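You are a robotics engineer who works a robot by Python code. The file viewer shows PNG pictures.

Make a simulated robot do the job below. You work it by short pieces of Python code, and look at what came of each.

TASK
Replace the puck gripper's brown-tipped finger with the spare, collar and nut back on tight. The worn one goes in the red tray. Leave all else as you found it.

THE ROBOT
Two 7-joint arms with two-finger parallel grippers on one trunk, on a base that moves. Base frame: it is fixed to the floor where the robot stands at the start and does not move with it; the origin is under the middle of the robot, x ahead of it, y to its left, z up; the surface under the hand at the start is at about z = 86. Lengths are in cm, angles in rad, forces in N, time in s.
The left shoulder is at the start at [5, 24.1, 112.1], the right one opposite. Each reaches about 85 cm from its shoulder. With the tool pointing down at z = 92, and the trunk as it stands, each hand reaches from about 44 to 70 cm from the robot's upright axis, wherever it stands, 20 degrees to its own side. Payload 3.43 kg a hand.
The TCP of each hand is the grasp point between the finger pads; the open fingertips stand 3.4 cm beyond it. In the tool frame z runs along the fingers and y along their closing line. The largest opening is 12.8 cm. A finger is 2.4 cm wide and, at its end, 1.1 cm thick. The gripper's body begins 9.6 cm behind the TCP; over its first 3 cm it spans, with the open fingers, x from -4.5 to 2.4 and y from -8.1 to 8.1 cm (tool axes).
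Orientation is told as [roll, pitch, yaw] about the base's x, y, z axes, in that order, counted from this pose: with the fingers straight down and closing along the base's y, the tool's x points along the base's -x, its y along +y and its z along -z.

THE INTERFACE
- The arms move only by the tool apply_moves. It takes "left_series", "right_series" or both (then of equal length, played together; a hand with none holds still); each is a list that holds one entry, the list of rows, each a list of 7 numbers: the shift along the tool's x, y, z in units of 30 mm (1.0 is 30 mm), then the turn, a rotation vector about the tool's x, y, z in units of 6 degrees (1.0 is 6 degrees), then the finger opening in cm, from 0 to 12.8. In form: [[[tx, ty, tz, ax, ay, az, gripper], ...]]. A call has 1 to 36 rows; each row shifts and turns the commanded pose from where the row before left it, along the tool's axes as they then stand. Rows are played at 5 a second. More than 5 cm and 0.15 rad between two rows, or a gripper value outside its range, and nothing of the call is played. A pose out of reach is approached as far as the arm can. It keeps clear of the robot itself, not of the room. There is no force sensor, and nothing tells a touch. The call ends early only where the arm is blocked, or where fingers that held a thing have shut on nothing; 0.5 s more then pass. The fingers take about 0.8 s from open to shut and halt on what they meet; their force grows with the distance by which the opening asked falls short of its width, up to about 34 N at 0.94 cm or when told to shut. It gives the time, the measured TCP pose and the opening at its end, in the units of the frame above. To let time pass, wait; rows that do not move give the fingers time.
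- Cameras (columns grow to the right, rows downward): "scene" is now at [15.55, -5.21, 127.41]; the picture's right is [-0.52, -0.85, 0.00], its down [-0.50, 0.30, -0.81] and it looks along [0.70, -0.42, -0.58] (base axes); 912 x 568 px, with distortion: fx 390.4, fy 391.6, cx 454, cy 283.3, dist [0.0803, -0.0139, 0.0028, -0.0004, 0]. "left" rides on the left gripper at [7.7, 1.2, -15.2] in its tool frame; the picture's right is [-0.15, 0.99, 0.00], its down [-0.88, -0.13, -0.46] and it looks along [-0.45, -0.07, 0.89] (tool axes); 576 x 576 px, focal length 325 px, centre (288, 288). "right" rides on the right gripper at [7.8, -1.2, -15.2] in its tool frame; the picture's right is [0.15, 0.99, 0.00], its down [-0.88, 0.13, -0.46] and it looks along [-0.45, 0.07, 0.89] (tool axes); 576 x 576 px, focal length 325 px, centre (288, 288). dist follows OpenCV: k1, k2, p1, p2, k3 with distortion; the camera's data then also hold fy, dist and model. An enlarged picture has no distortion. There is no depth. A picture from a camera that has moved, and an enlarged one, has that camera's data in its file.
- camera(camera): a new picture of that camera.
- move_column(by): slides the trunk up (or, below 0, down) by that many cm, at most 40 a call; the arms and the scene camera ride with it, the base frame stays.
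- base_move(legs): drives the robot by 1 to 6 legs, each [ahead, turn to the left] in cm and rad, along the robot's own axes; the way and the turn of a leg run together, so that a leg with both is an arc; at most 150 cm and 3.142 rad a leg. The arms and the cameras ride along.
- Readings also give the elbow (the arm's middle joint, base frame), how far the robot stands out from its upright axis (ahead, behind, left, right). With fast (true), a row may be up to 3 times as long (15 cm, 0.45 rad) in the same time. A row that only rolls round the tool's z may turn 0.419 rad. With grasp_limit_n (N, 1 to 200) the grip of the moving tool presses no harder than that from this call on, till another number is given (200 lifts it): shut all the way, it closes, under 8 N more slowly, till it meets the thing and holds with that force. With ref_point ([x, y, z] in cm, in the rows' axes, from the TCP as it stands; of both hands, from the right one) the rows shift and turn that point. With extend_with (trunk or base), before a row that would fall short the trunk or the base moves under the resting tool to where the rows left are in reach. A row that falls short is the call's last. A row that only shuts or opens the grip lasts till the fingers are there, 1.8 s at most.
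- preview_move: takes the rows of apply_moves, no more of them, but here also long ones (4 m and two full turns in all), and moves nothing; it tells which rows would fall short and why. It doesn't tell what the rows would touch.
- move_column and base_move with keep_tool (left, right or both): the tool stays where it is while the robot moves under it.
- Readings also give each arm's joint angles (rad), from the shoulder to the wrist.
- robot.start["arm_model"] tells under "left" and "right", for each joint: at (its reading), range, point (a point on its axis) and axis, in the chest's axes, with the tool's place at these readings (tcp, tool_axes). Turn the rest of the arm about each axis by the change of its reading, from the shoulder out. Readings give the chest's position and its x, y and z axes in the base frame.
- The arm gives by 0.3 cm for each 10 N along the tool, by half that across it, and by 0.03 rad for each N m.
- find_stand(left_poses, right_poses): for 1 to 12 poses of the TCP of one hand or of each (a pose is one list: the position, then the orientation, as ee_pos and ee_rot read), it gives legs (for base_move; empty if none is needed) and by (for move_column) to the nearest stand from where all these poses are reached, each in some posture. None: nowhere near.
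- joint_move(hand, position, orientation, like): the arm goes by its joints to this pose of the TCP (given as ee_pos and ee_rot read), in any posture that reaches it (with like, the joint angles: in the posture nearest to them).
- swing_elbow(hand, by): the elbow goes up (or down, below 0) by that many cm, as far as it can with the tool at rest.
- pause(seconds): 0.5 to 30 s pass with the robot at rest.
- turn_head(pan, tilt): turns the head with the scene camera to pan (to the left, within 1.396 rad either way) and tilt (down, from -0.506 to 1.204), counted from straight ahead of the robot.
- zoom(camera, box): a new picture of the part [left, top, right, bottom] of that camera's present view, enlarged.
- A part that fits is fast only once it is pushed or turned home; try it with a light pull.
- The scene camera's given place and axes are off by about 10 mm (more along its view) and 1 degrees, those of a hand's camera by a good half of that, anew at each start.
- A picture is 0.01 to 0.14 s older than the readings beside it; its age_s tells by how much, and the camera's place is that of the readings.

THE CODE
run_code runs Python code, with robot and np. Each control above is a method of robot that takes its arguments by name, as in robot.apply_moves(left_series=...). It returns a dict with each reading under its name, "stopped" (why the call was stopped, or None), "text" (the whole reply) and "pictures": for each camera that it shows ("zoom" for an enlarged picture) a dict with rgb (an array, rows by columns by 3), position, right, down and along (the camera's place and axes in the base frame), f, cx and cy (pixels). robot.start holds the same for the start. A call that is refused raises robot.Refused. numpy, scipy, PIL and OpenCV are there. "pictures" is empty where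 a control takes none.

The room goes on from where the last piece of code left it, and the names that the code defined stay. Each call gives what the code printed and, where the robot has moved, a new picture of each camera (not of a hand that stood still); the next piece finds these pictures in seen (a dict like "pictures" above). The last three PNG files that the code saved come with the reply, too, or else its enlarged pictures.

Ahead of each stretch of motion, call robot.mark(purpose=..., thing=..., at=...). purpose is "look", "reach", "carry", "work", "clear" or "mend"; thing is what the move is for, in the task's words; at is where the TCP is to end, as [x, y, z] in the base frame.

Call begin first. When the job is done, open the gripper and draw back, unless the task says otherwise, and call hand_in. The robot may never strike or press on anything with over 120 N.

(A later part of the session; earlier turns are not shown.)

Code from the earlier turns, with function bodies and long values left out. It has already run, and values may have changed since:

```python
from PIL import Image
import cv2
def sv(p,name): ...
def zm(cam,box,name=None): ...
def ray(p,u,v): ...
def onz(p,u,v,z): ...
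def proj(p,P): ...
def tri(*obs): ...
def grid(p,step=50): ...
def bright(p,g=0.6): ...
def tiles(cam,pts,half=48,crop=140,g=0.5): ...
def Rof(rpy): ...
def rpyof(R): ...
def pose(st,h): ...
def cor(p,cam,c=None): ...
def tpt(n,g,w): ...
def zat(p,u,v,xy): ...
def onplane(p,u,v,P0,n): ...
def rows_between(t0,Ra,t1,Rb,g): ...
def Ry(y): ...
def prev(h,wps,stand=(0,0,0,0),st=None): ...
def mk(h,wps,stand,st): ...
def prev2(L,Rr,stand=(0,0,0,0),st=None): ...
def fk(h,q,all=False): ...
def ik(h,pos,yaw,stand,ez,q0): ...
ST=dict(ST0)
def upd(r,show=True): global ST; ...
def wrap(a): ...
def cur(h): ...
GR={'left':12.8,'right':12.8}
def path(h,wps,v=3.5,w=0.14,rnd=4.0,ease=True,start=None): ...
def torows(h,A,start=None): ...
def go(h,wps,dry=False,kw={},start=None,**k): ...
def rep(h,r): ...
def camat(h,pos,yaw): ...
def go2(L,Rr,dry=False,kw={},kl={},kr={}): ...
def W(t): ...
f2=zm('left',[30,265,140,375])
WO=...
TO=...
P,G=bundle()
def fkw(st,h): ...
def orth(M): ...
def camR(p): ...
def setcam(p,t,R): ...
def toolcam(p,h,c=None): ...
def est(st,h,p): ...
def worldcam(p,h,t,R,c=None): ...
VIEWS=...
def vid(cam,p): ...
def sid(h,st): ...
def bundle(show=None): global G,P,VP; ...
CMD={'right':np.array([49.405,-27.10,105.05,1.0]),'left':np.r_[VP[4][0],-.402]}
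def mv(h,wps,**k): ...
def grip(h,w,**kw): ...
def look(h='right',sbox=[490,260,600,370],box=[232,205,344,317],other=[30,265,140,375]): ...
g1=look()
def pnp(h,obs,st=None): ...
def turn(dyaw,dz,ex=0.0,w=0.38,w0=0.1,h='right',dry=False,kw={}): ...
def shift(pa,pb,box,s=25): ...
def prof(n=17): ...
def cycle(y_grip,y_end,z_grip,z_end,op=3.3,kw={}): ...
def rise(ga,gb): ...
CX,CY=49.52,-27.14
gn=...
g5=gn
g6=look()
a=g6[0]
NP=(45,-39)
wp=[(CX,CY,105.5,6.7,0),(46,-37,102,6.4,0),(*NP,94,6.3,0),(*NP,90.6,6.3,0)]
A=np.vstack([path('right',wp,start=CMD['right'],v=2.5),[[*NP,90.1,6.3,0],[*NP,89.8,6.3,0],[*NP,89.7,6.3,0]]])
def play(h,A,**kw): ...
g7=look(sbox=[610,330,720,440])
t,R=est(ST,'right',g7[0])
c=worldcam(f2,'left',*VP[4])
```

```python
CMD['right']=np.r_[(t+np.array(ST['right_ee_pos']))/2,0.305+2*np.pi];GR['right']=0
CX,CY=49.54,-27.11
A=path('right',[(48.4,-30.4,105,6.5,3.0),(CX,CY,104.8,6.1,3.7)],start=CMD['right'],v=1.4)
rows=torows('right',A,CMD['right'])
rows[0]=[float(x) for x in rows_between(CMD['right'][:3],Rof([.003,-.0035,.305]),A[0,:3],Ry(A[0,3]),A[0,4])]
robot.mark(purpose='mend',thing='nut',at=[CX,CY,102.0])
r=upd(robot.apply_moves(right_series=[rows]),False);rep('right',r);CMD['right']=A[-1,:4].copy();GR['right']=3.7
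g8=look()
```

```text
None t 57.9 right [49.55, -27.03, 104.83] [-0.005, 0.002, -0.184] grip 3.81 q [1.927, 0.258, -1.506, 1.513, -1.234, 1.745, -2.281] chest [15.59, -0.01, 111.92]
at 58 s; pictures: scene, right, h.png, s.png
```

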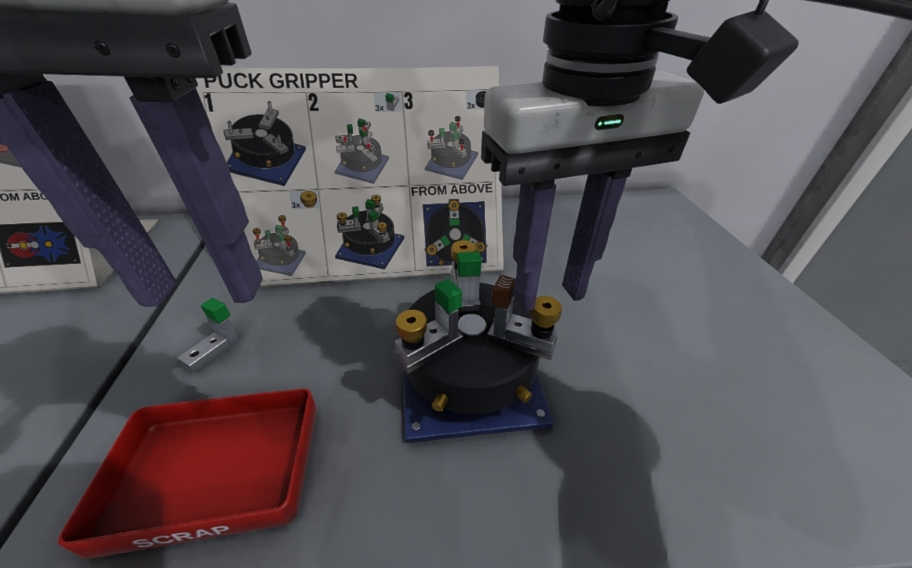

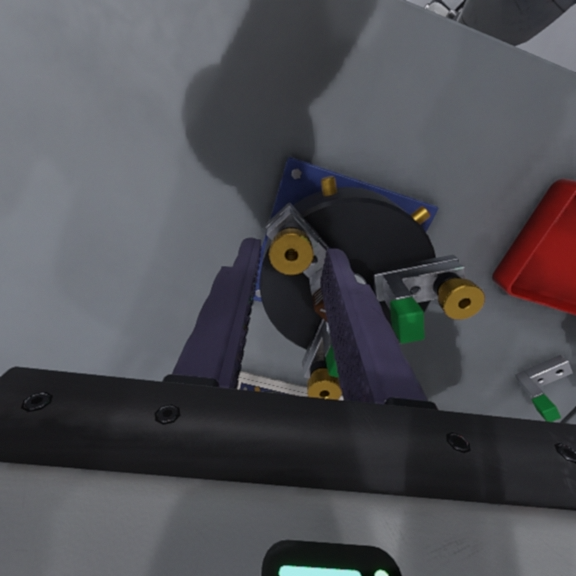

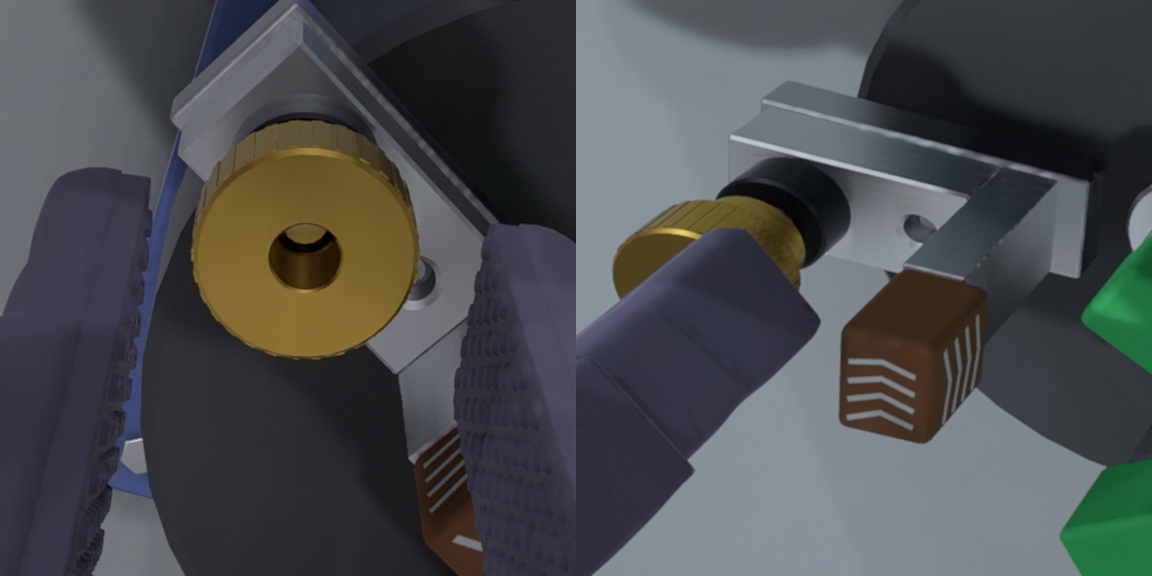

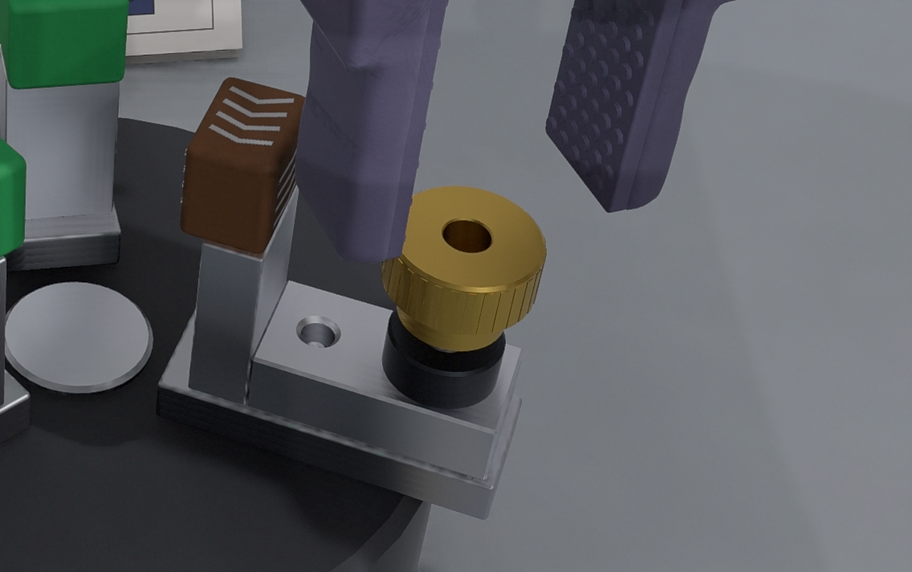

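```python
a=g8[0];P['nutU']=P['nut']+[0,0,.495]
t,R=pnp('right',[(a,'nutU',305,256),(a,'fc',304,46),(a,'ff',181,155),(a,'if',398,373)])
e=R.T@(P['nutU']-t);print(e)
assert np.linalg.norm(e[:2])<.25
CMD['right'][:3]=(t*.7+CMD['right'][:3]*.3)
robot.mark(purpose='mend',thing='nut',at=[CX,CY,102.0])
A=path('right',[(CX,CY,102.0,6.1,3.5)],start=CMD['right'],v=1.4)
play('right',np.vstack([A,[[CX,CY,102.0,6.1,0]]]))
g9=look()
robot.mark(purpose='work',thing='nut',at=[CX,CY,104.4])
play('right',[[CX,CY,z,y,0] for z,y in [(102.05,6.22),(102.12,6.36),(102.22,6.5),(102.38,6.62),(102.6,6.7),(102.85,6.72),(103.1,6.72),(103.4,6.72),(103.8,6.72),(104.3,6.72)]])
g10=look()
```

```text
est [ 49.524 -27.06  104.774] pnp [ 49.547 -27.097 104.798] [-0.005  0.002 -0.184] cost 6.1 cmd [ 49.54 -27.11 104.8    6.1 ]
[-0.008  0.008  4.518]
None t 59.7 right [49.47, -27.1, 102.02] [-0.005, 0.002, -0.182] grip 2.64 q [1.881, 0.274, -1.529, 1.566, -1.271, 1.7, -2.26] chest [15.59, -0.0, 111.92]
None t 62.1 right [49.59, -27.22, 104.37] [0.002, 0.004, 0.44] grip 2.68 q [1.885, 0.264, -1.463, 1.522, -1.271, 1.772, -2.896] chest [15.58, -0.01, 111.9]
at 62 s; pictures: scene, right, h.png, s.png
```

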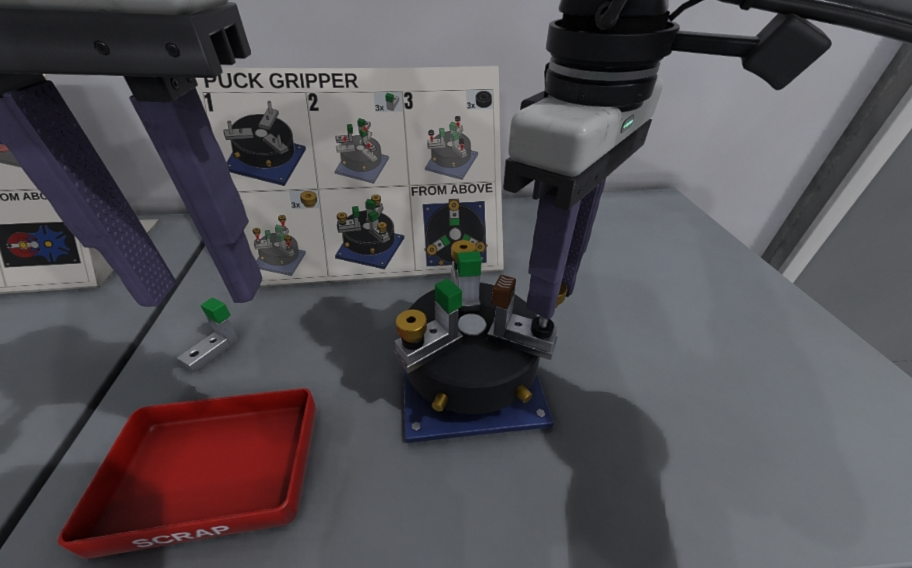

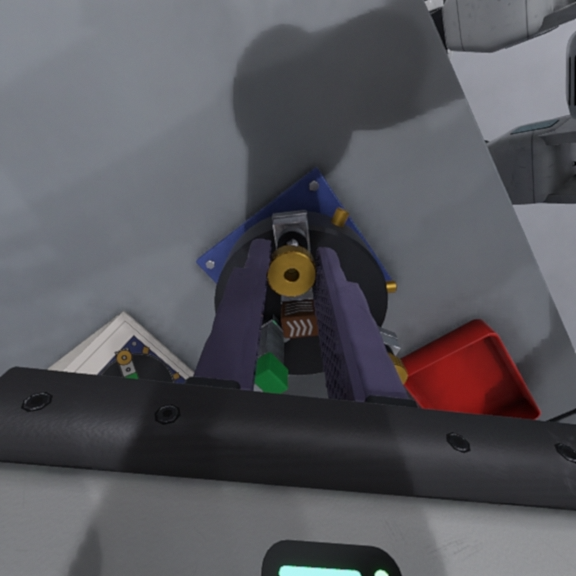

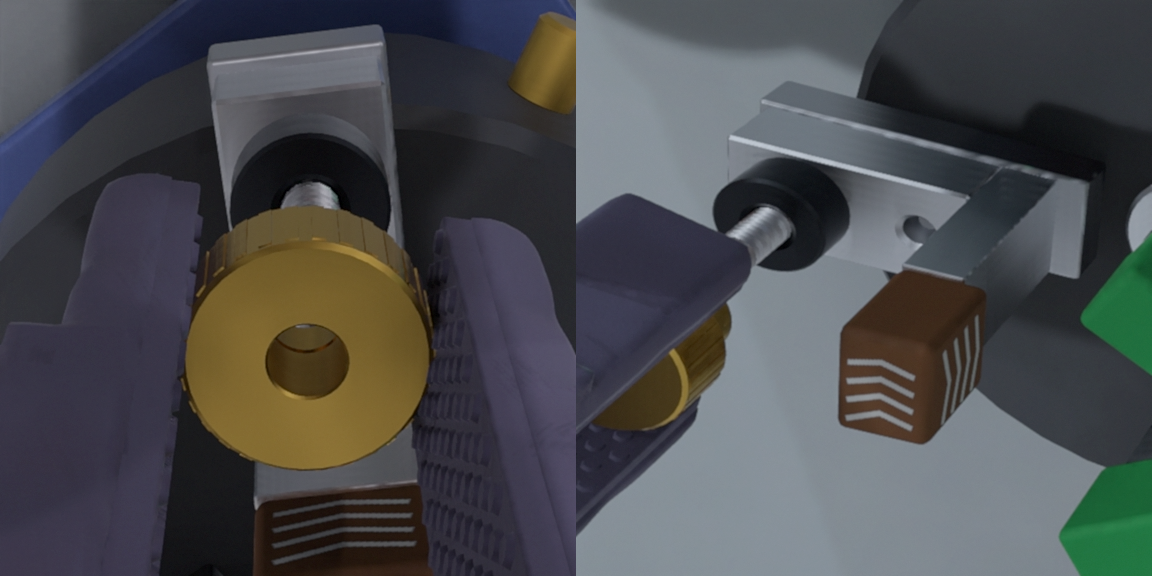

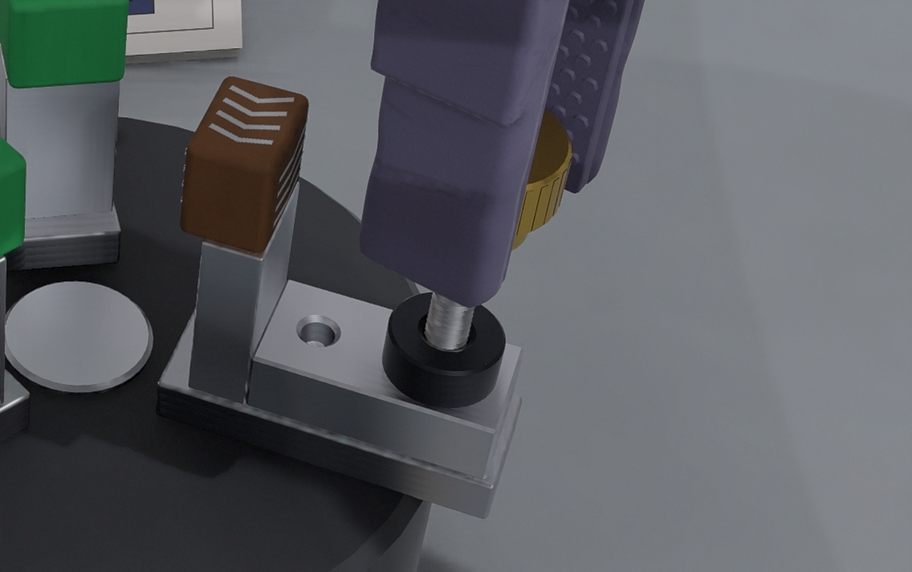

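```python
print(shift(g9[0],g10[0],(200,300,420,470)))
wp=[(48.6,-30,104.6,6.6,0),(45.6,-37.5,101,6.36,0),(*NP,94,6.3,0),(*NP,90.7,6.3,0)]
robot.mark(purpose='carry',thing='nut',at=[*NP,89.7])
A=np.vstack([path('right',wp,start=CMD['right'],v=2.3),[[*NP,90.15,6.3,0],[*NP,89.82,6.3,0],[*NP,89.66,6.3,0]]])
play('right',A)
g11=look(sbox=[610,330,720,440]);print(shift(g10[0],g11[0],(200,300,420,470)),est(ST,'right',g11[0])[0])
```

```text
[ 0.088 -2.054  0.882]
None t 65.4 right [44.88, -39.23, 89.8] [0.001, 0.002, 0.019] grip 2.68 q [1.651, 0.628, -1.63, 1.733, -1.508, 1.55, -2.679] chest [15.59, -0.02, 111.92]
[-0.159  0.239  0.909] [ 44.84  -39.114  89.722]
at 65 s; pictures: scene, right, h.png, s.png
```

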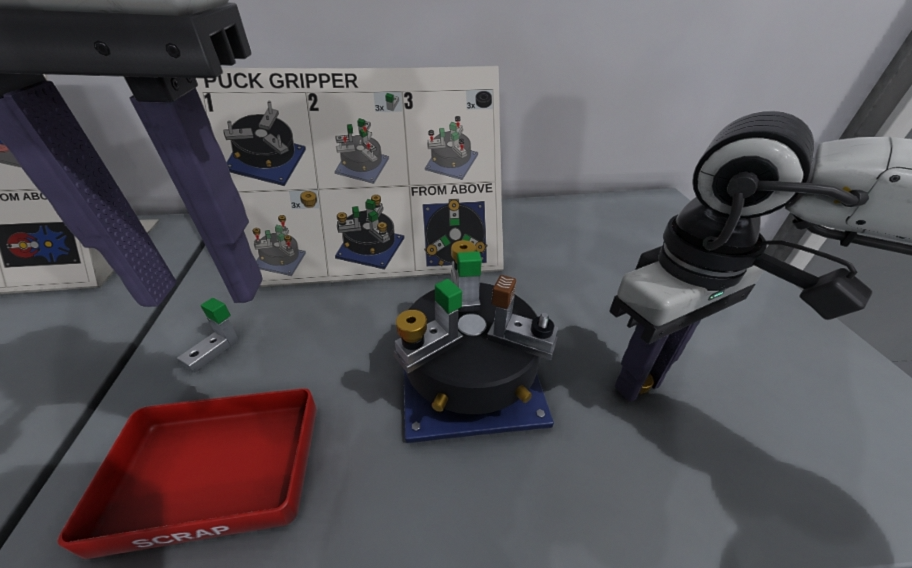

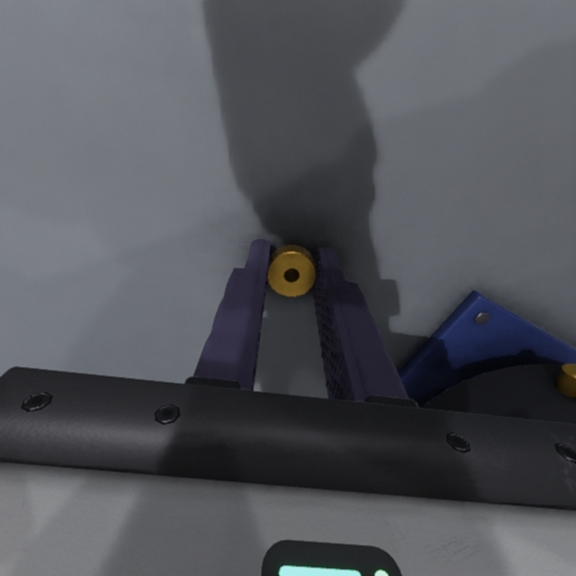

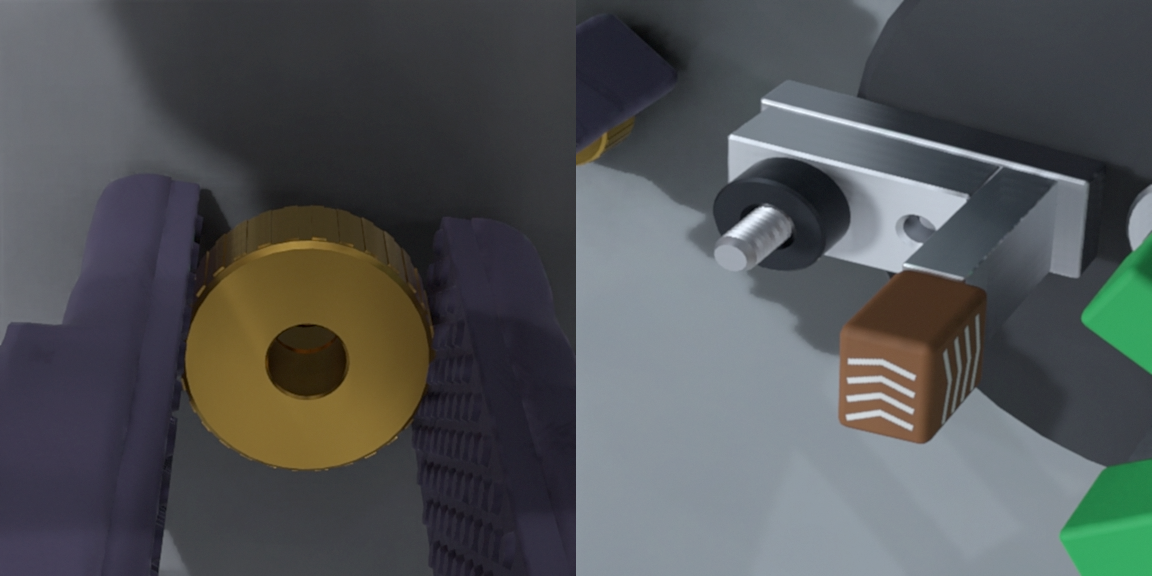

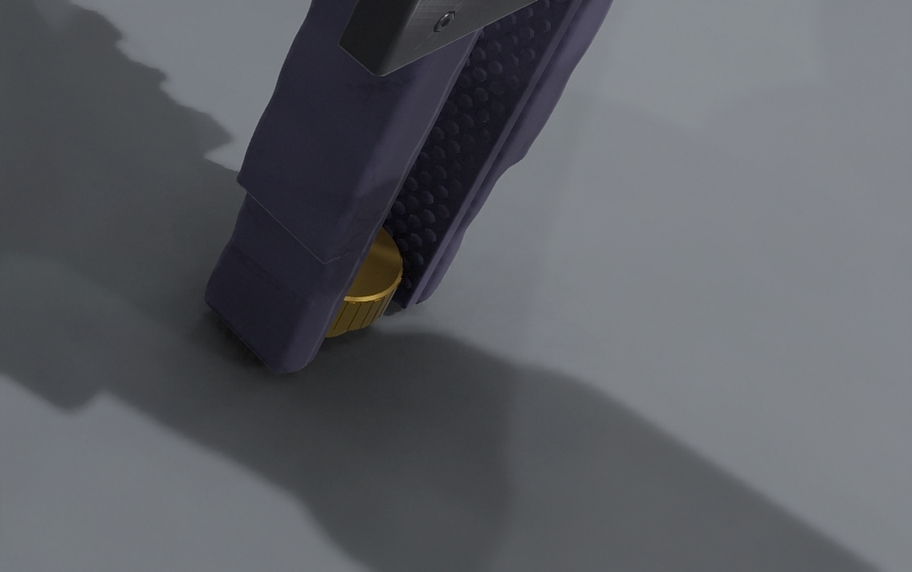

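```python
robot.mark(purpose='clear',thing='nut',at=[*NP,93.5])
play('right',[[*NP,89.66,6.3,3.9],[*NP,90.3,6.3,3.9],[*NP,91.6,6.3,3.9],[*NP,93.5,6.3,3.9]])
g12=look(sbox=[610,330,720,440]);ST12=dict(ST)
robot.mark(purpose='reach',thing='collar',at=[CX,CY,100.35])
mv('right',[(*NP,100,6.3,3.9),(48,-31,104.5,6.6,3.5),(CX,CY,103.4,6.72,3.4)],v=2.8)
g13=look();ST13=dict(ST)
sv(g12[0],'c.png')
```

```text
None t 67.1 right [44.95, -38.99, 93.56] [0.0, 0.001, 0.016] grip 3.88 q [1.709, 0.623, -1.587, 1.721, -1.45, 1.618, -2.677] chest [15.59, -0.01, 111.92]
None t 69.3 right [49.49, -27.09, 103.64] [0.001, 0.0, 0.436] grip 3.55 q [1.861, 0.262, -1.454, 1.539, -1.292, 1.768, -2.873] chest [15.58, -0.01, 111.9]
at 69 s; pictures: scene, right, h.png, s.png, c.png
```

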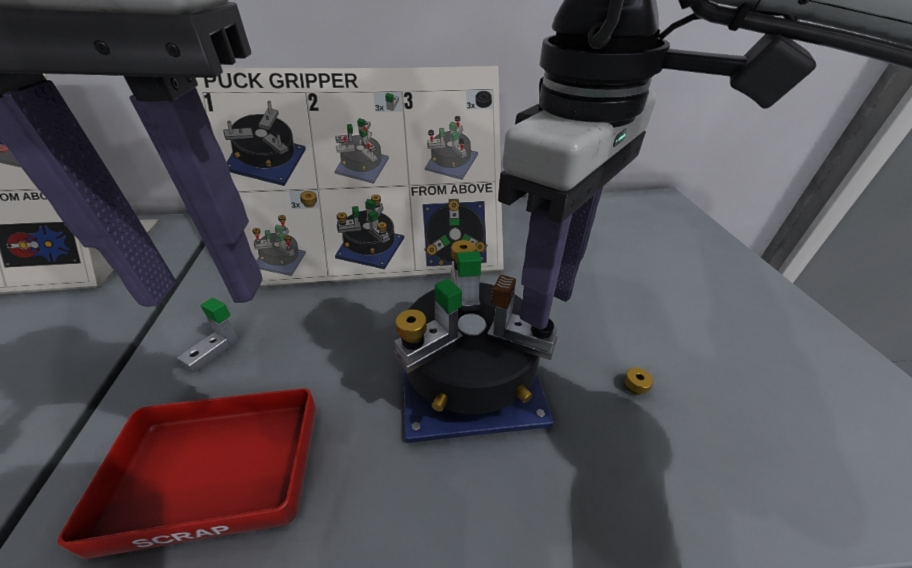

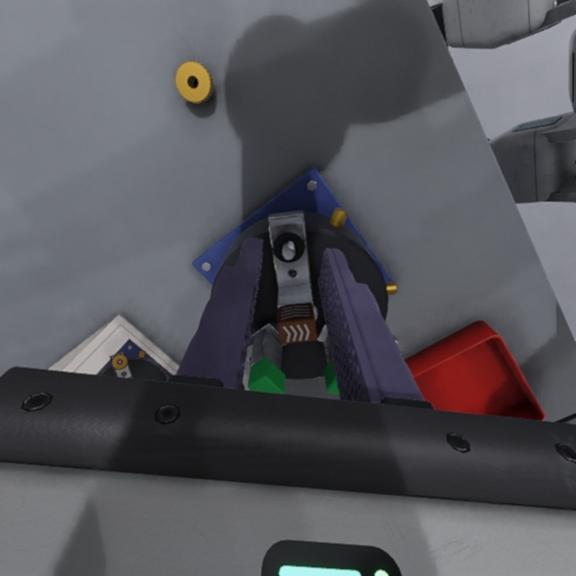

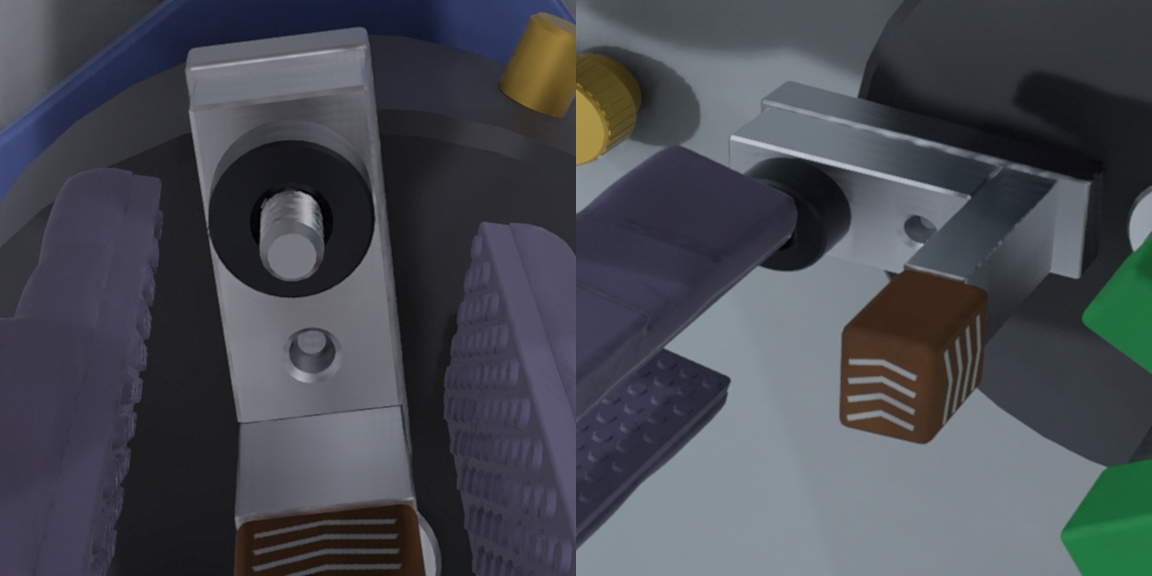

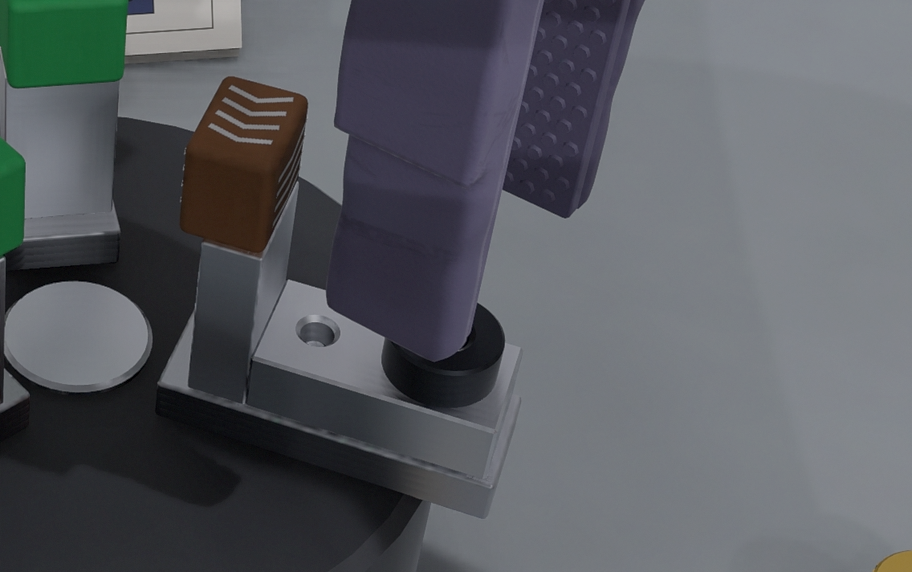

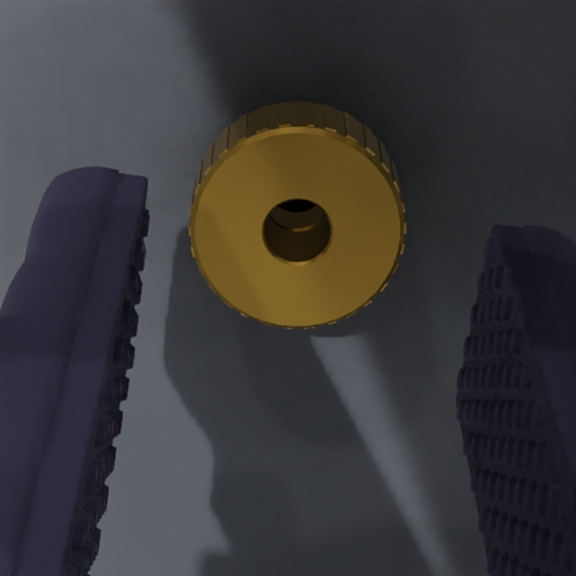

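```python
a=g13[0]
t,R=pnp('right',[(a,'stud',291,255),(a,'fc',368,92),(a,'ff',192,109),(a,'in',402,406),(a,'if',239,422),(a,'pin',313,355)])
print(R.T@(P['stud']-t));c=worldcam(a,'right',t,R)
print('stud',zat(c,291,255,P['nut']),'collar',zat(c,291,218,P['nut']),onz(c,291,218,97.8),'pin top',zat(c,312,343,P['pin']),'stud L',zat(worldcam(f2,'left',*VP[4]),155,258,P['nut']))
print('bore',np.linalg.norm(onz(c,250,220,97.8)-onz(c,333,220,97.8)),'stud d',np.linalg.norm(onz(c,260,245,98.9)-onz(c,324,245,98.9)),'pin hole',np.linalg.norm(onz(c,291,352,96.7)-onz(c,336,352,96.7)))
CMD['right'][:3]=(t*.6+CMD['right'][:3]*.4)
robot.mark(purpose='reach',thing='collar',at=[CX,CY,100.35])
A=path('right',[(CX,CY,100.35,6.72,3.1)],start=CMD['right'],v=1.4)
play('right',A)
g14=look()
```

```text
est [ 49.458 -27.005 103.558] pnp [ 49.454 -26.926 103.54 ] [-0.001  0.003  0.435] cost 14.1 cmd [ 49.54 -27.11 103.4    6.72]
[-0.018 -0.171  4.443]
stud [ 49.538 -27.108  98.955] collar [ 49.536 -27.105  97.624] [ 49.482 -27.141  97.8  ] pin top [ 51.344 -25.565  96.419] stud L [ 49.518 -27.115  98.994]
bore 1.086361958170174 stud d 0.7989693923777799 pin hole 0.6449256577988716
None t 70.4 right [49.45, -27.2, 100.37] [0.003, 0.002, 0.434] grip 3.25 q [1.82, 0.281, -1.504, 1.583, -1.325, 1.705, -2.868] chest [15.59, -0.01, 111.97]
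at 70 s; pictures: scene, right, h.png, s.png
```

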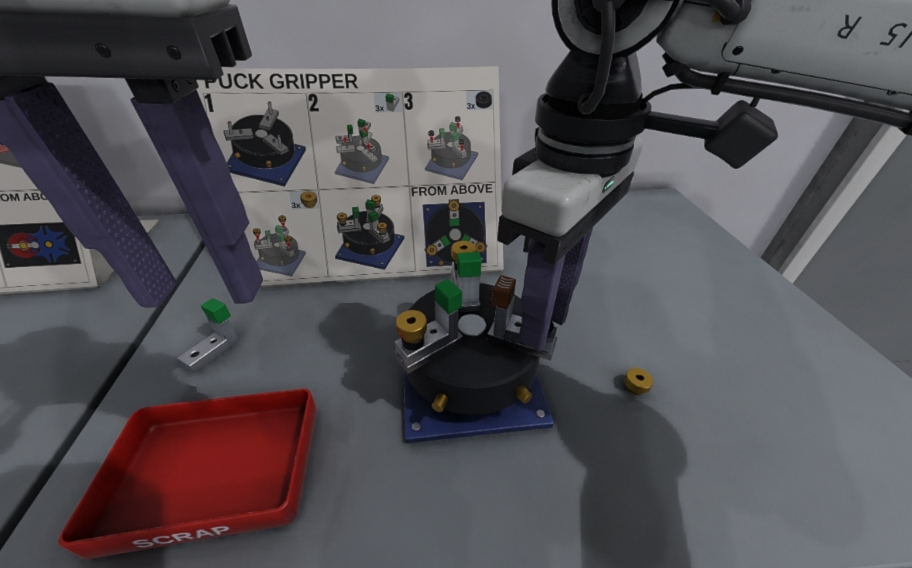

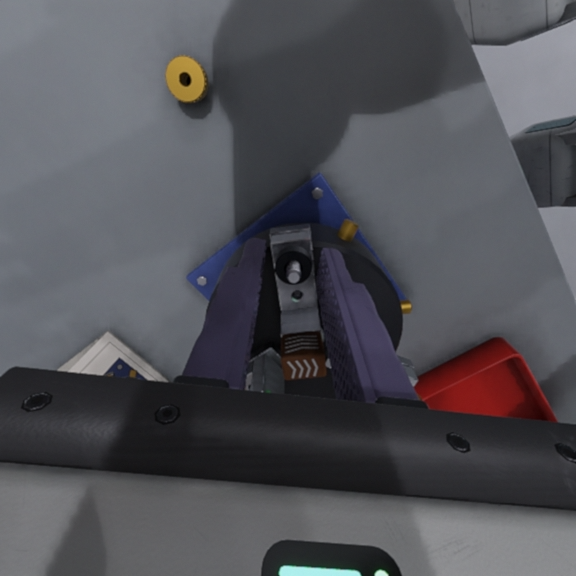

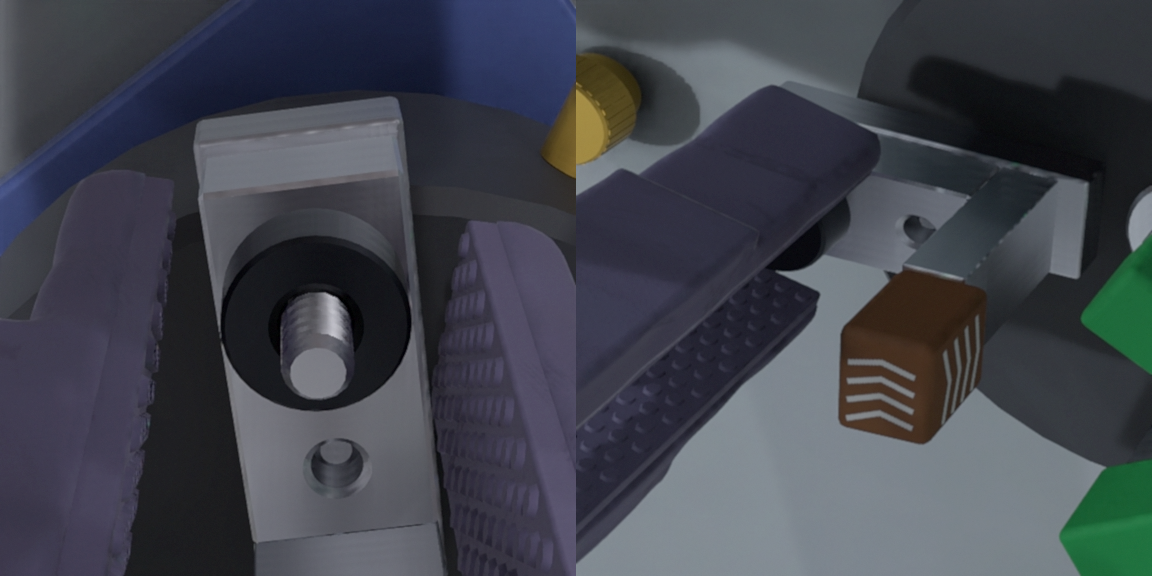

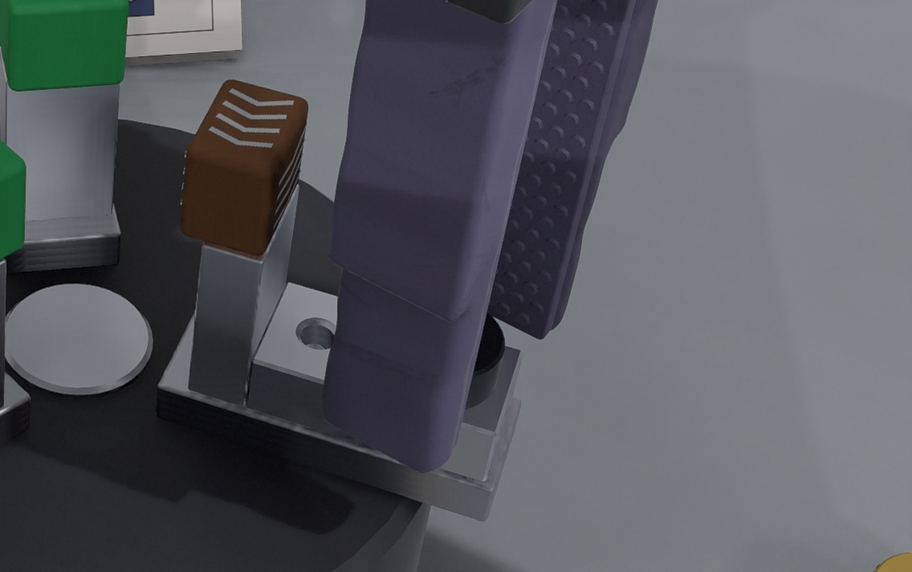

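```python
P['stud']=np.array([49.535,-27.11,98.98])
a=g14[0]
t,R=pnp('right',[(a,'stud',318,373),(a,'fc',402,174),(a,'ff',203,194),(a,'in',440,524),(a,'if',255,543),(a,'pin',338,468)])
e=P['stud']-t;print(R.T@e)
assert t[2]>100.27
c=CMD['right'].copy();c[:2]+=e[:2]*.7
robot.mark(purpose='work',thing='collar',at=[CX,CY,103.6])
play('right',[[*c,2.7],[*c,0]])
g15=look();COLC=c.copy()
play('right',[[c[0],c[1],c[2]+d,c[3],0] for d in (.2,.5,.9,1.3,1.7,2.1,2.6,3.2)])
g16=look()
Image.fromarray(np.hstack([bright(g15[0],.7),bright(g16[0],.7)])).save('c.png')
```

```text
est [ 49.483 -27.197 100.361] pnp [ 49.553 -27.207 100.286] [0.001 0.004 0.435] cost 7.2 cmd [ 49.54 -27.11 100.35   6.72]
[-0.029  0.094  1.306]
None t 71.6 right [49.57, -27.1, 100.38] [0.003, 0.002, 0.434] grip 2.05 q [1.82, 0.279, -1.503, 1.585, -1.325, 1.703, -2.862] chest [15.59, -0.01, 111.97]
None t 73.7 right [49.45, -27.23, 103.55] [0.003, 0.002, 0.434] grip 2.05 q [1.866, 0.267, -1.466, 1.539, -1.286, 1.758, -2.878] chest [15.59, -0.01, 111.97]
at 74 s; pictures: scene, right, h.png, s.png, c.png
```

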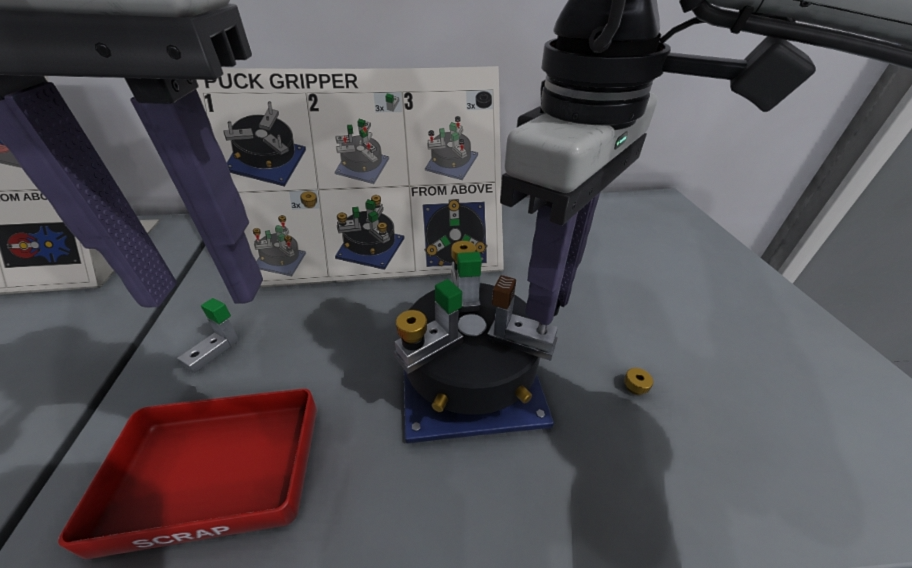

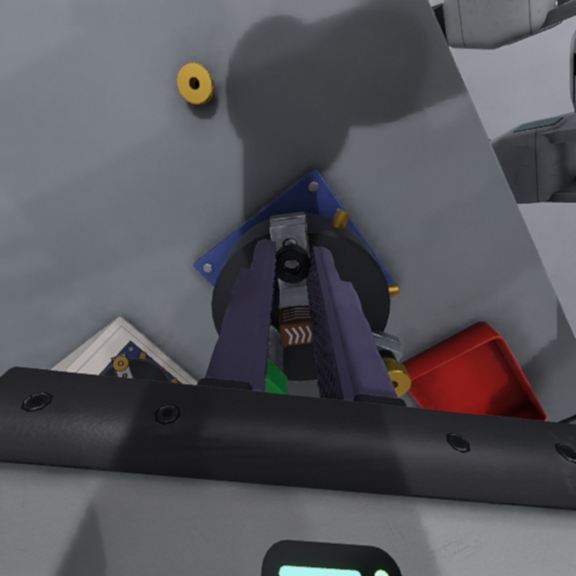

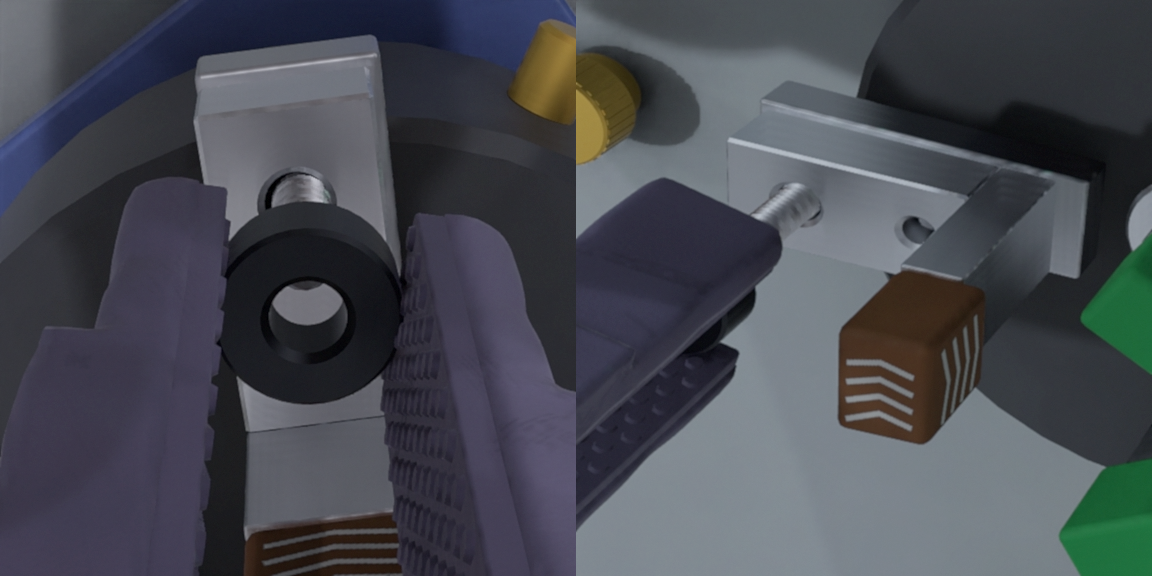

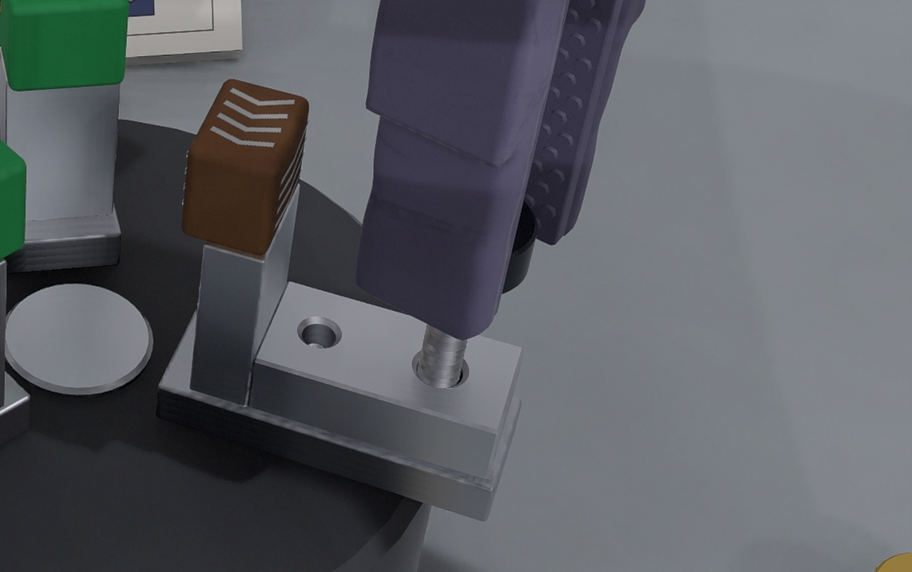

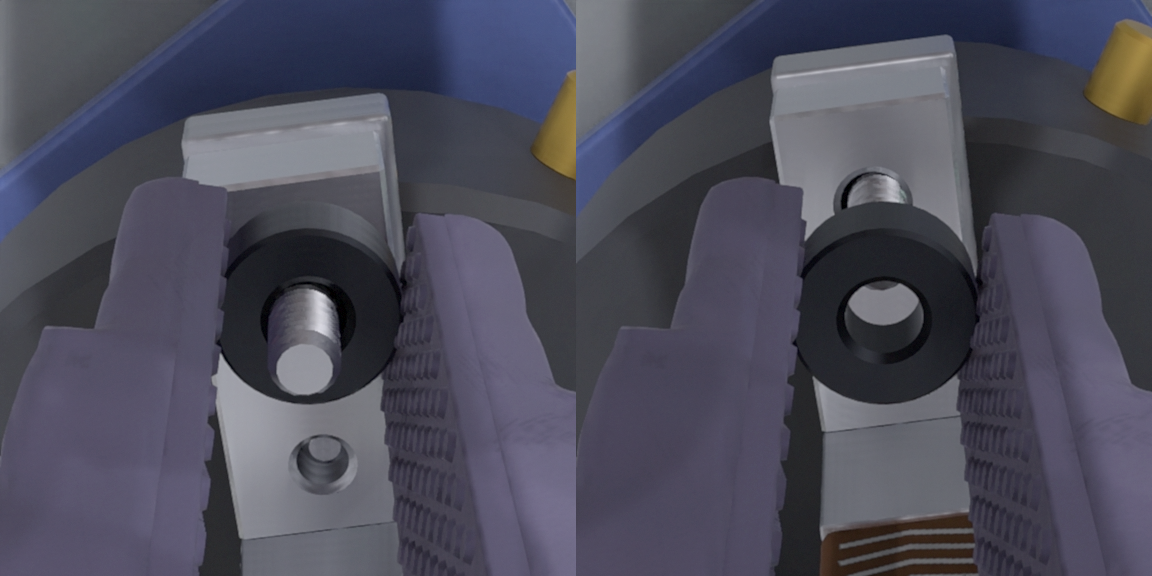

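```python
def mv2(L,Rr,dry=False,kl={},kr={},dl=0,dr=0):
    A=path('left',L,start=CMD['left'],**kl);B=path('right',Rr,start=CMD['right'],**kr)
    A=np.vstack([np.r_[CMD['left'],GR['left']]]*dl+[A]);B=np.vstack([np.r_[CMD['right'],GR['right']]]*dr+[B]);n=max(len(A),len(B))
    A=np.vstack([A]+[A[-1:]]*(n-len(A)));B=np.vstack([B]+[B[-1:]]*(n-len(B)))
    a,b=torows('left',A,CMD['left']),torows('right',B,CMD['right'])
    if dry: t=robot.preview_move(left_series=[a],right_series=[b])['text'];print(n,t,np.linalg.norm(A[:,:2]-B[:,:2],axis=1).min());return t
    r=upd(robot.apply_moves(left_series=[a],right_series=[b]),False)
    for h,X in (('left',A),('right',B)): GR[h]=float(X[-1,4]);CMD[h]=X[-1,:4].copy();rep(h,r)
    if r['stopped']: print(r['text'])
    return r
FY=.705;U=np.array([np.cos(FY),np.sin(FY)]);GC=P['stud'][:2]+2.95*U
print(est(ST,'left',g16[1])[0],CMD['left'])
L=[(53,-14,109.5,.25,4.2),(*GC,106.2,FY,4.2)];Rr=[(47,-33,105,6.6,0),(40,-50.5,106,6.25,0)]
if 'every' in mv2(L,Rr,dry=True,dl=1):
    robot.mark(purpose='reach',thing='brown-tipped finger',at=[*GC,99.2])
    mv2(L,Rr,dl=1)
    LB=[222,150,362,290]
    h1=look('left',box=LB,other=[465,300,576,411]);SH1=dict(ST)
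```

```text
[ 53.799  -1.478 111.978] [ 53.895  -1.505 111.957  -0.402]
11 every row is in reach 27.218299657584378
None t 76.4 left [51.83, -25.24, 106.09] [0.002, -0.003, 0.705] grip 4.21 q [2.145, 0.171, -1.777, 1.408, -1.0, 1.58, -0.637] chest [15.62, -0.05, 111.87]
None t 76.4 right [39.8, -50.68, 106.06] [0.001, 0.002, -0.034] grip 2.05 q [1.894, 0.792, -1.485, 1.485, -1.363, 1.902, -2.99] chest [15.62, -0.05, 111.87]
at 76 s; pictures: scene, right, left, h.png, s.png
```

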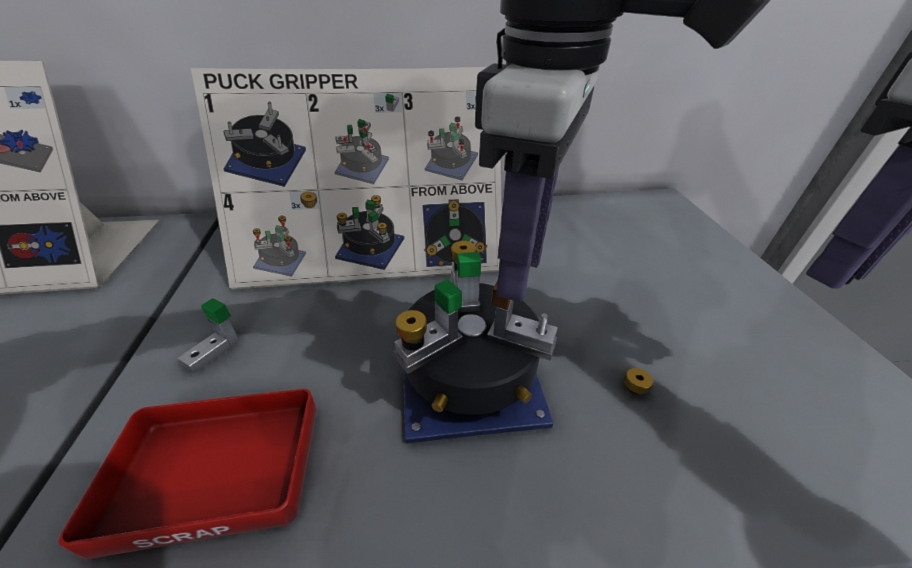

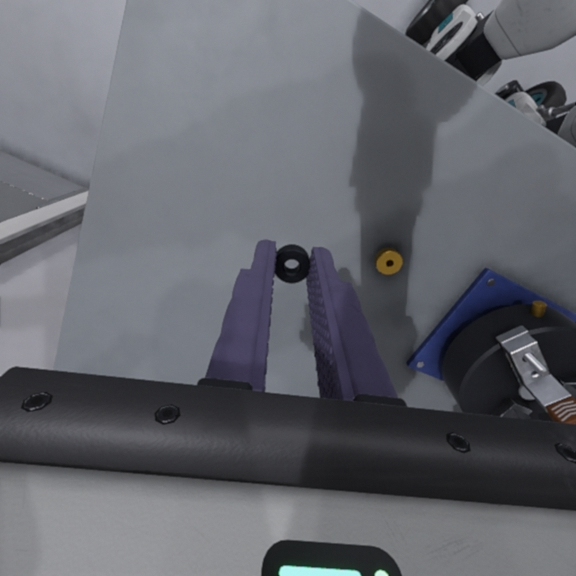

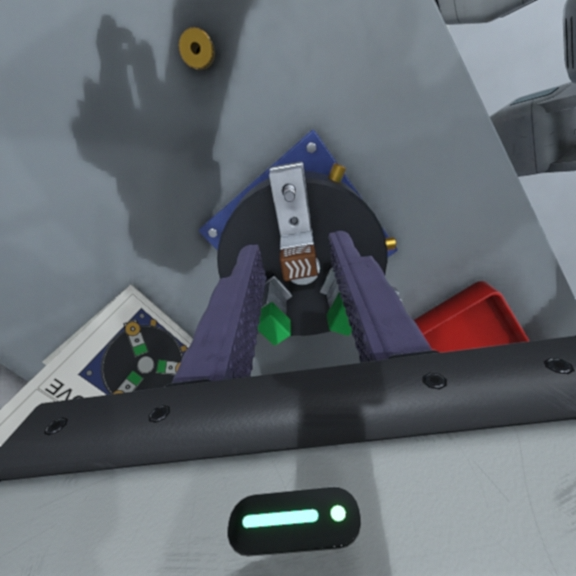

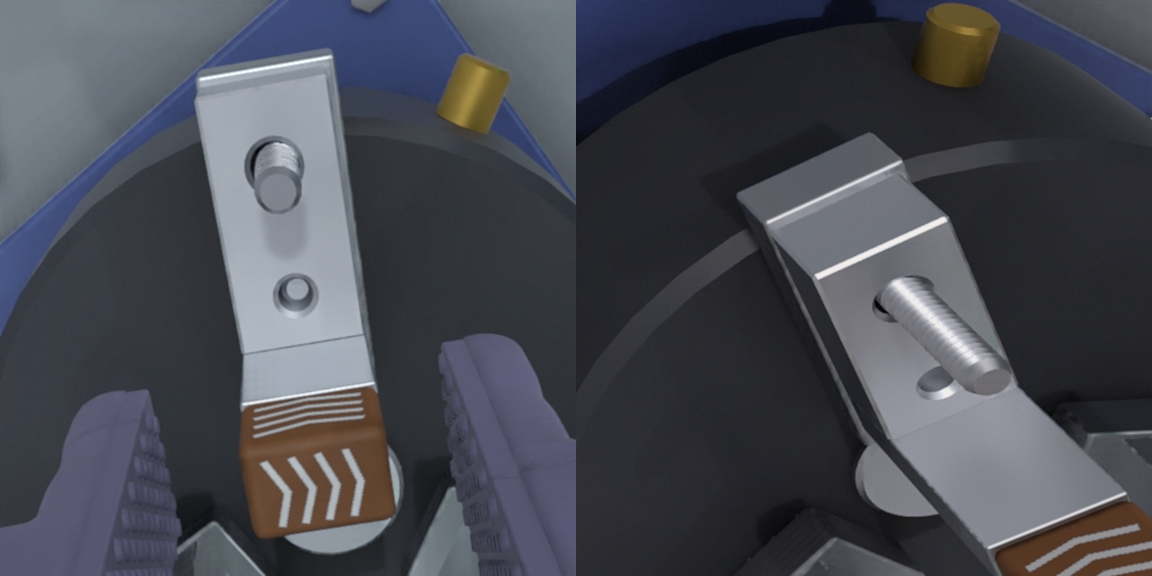

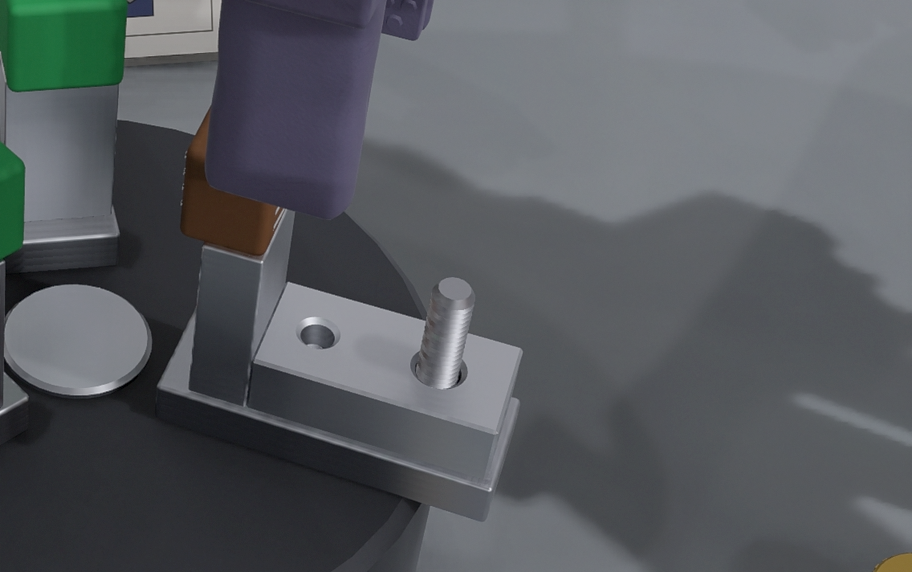

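```python
VIEWS+=[('left',SH1,h1[0]),('right',SH1,h1[1]),('scene',SH1,h1[2])]
a,o,s=h1
WO+=[('left',a,'stud',278,189),('right',o,'stud',414,380),('scene',s,'stud',455,289),
('left',a,'Wpin',296,295),('right',o,'Wpin',364,383),('scene',s,'Wpin',317,333),
('left',a,'Wfc',325,77),('right',o,'Wfc',371,220),('scene',s,'Wfc',498,430),
('left',a,'Wff',198,97),('right',o,'Wff',241,278),('scene',s,'Wff',522,349),
('left',a,'Wif',243,352),('right',o,'Wif',314,438),('scene',s,'Wif',288,283),
('left',a,'Win',363,335),('scene',s,'Win',253,360),('scene',s,'disc',77,337),('left',a,'Whole',274,165),('scene',s,'Whole',439,370)]
TO+=[('left',a,SH1,'left','p-n',150,391),('left',a,SH1,'left','p+n',441,343)]
bundle()
t,R=VP[8];print(t,rpyof(R))
for n in ('stud','Whole','Wpin','Wfc','Wff','Win','Wif'): print(n,R.T@(P[n]-t))
```

```text
{'scene': array([-0.828,  1.245, -0.441, -0.003, -0.004, -0.009]), 'left': array([-0.329,  0.527, -0.134,  0.005, -0.01 ,  0.013]), 'right': array([-0.202, -0.027,  0.276, -0.005, -0.001,  0.006])} [  2.326   2.925   5.334 -10.496   1.169   0.079   3.399] 51.29658459968913
S_b [73.773  2.272 85.8  ] [0.457 0.098 0.384]
S_hole [72.305  6.759 87.183] [0.16  0.071 0.184]
S_if [75.276  4.604 87.021] [0.178 0.068 0.193]
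S_in [73.219  3.34  87.079] [0.163 0.063 0.184]
S_of [72.572  8.566 87.096] [0.164 0.077 0.188]
S_on [70.525  7.259 87.191] [0.149 0.071 0.179]
S_onb [70.579  7.287 85.818] [0.151 0.072 0.184]
S_pin [73.604  4.731 87.202] [0.167 0.067 0.186]
Wfc [ 47.791 -27.171  96.875] [0.04  0.036 0.08 ]
Wff [ 49.249 -28.904  96.865] [0.041 0.036 0.081]
Whole [ 49.557 -27.152  96.803] [0.045 0.038 0.099]
Wif [ 52.856 -25.846  96.802] [0.047 0.038 0.084]
Win [ 51.379 -24.065  96.809] [0.048 0.04  0.097]
Wpin [ 51.383 -25.569  96.852] [0.044 0.038 0.083]
bA [ 46.454 -26.466  87.076] [0.045 0.034 0.083]
bB [ 51.064 -13.641  87.037] [0.063 0.038 0.103]
disc [ 55.167 -22.339  94.67 ] [0.075 0.045 0.107]
fc [ 47.737 -27.135  96.774] [0.036 0.031 0.068]
fcL [ 52.475 -13.93   96.772] [0.151 0.061 0.182]
ff [ 49.218 -28.882  96.778] [0.039 0.033 0.076]
if [ 52.824 -25.851  96.756] [0.043 0.034 0.079]
in [ 51.276 -24.064  96.787] [0.038 0.032 0.072]
jc [ 47.531 -27.197  95.334] [0.04  0.034 0.071]
nut [ 49.528 -27.131  99.771] [0.035 0.031 0.066]
nutB [ 62.158 -24.865  99.754] [0.136 0.059 0.148]
nutL [ 53.822 -15.065  99.819] [0.061 0.035 0.088]
pL [ 49.402 -15.545  91.618] [0.128 0.066 0.196]
pR [ 46.323 -23.949  91.663] [0.054 0.036 0.083]
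pin [ 51.319 -25.569  96.82 ] [0.068 0.049 0.108]
stud [ 49.522 -27.1    99.032] [0.035 0.031 0.075]
res scene p-f [1.73  3.708]
[ 51.857 -25.208 106.104] [ 0.001 -0.003  0.706]
stud [3.022 0.071 7.064]
Whole [3.035 0.007 9.293]
Wpin [0.618 0.026 9.25 ]
Wfc [4.391 1.139 9.219]
Wff [ 4.407 -1.126  9.227]
Win [-0.354  1.172  9.297]
Wif [-0.322 -1.142  9.301]
at 76 s; pictures: none, as the robot has not moved
```

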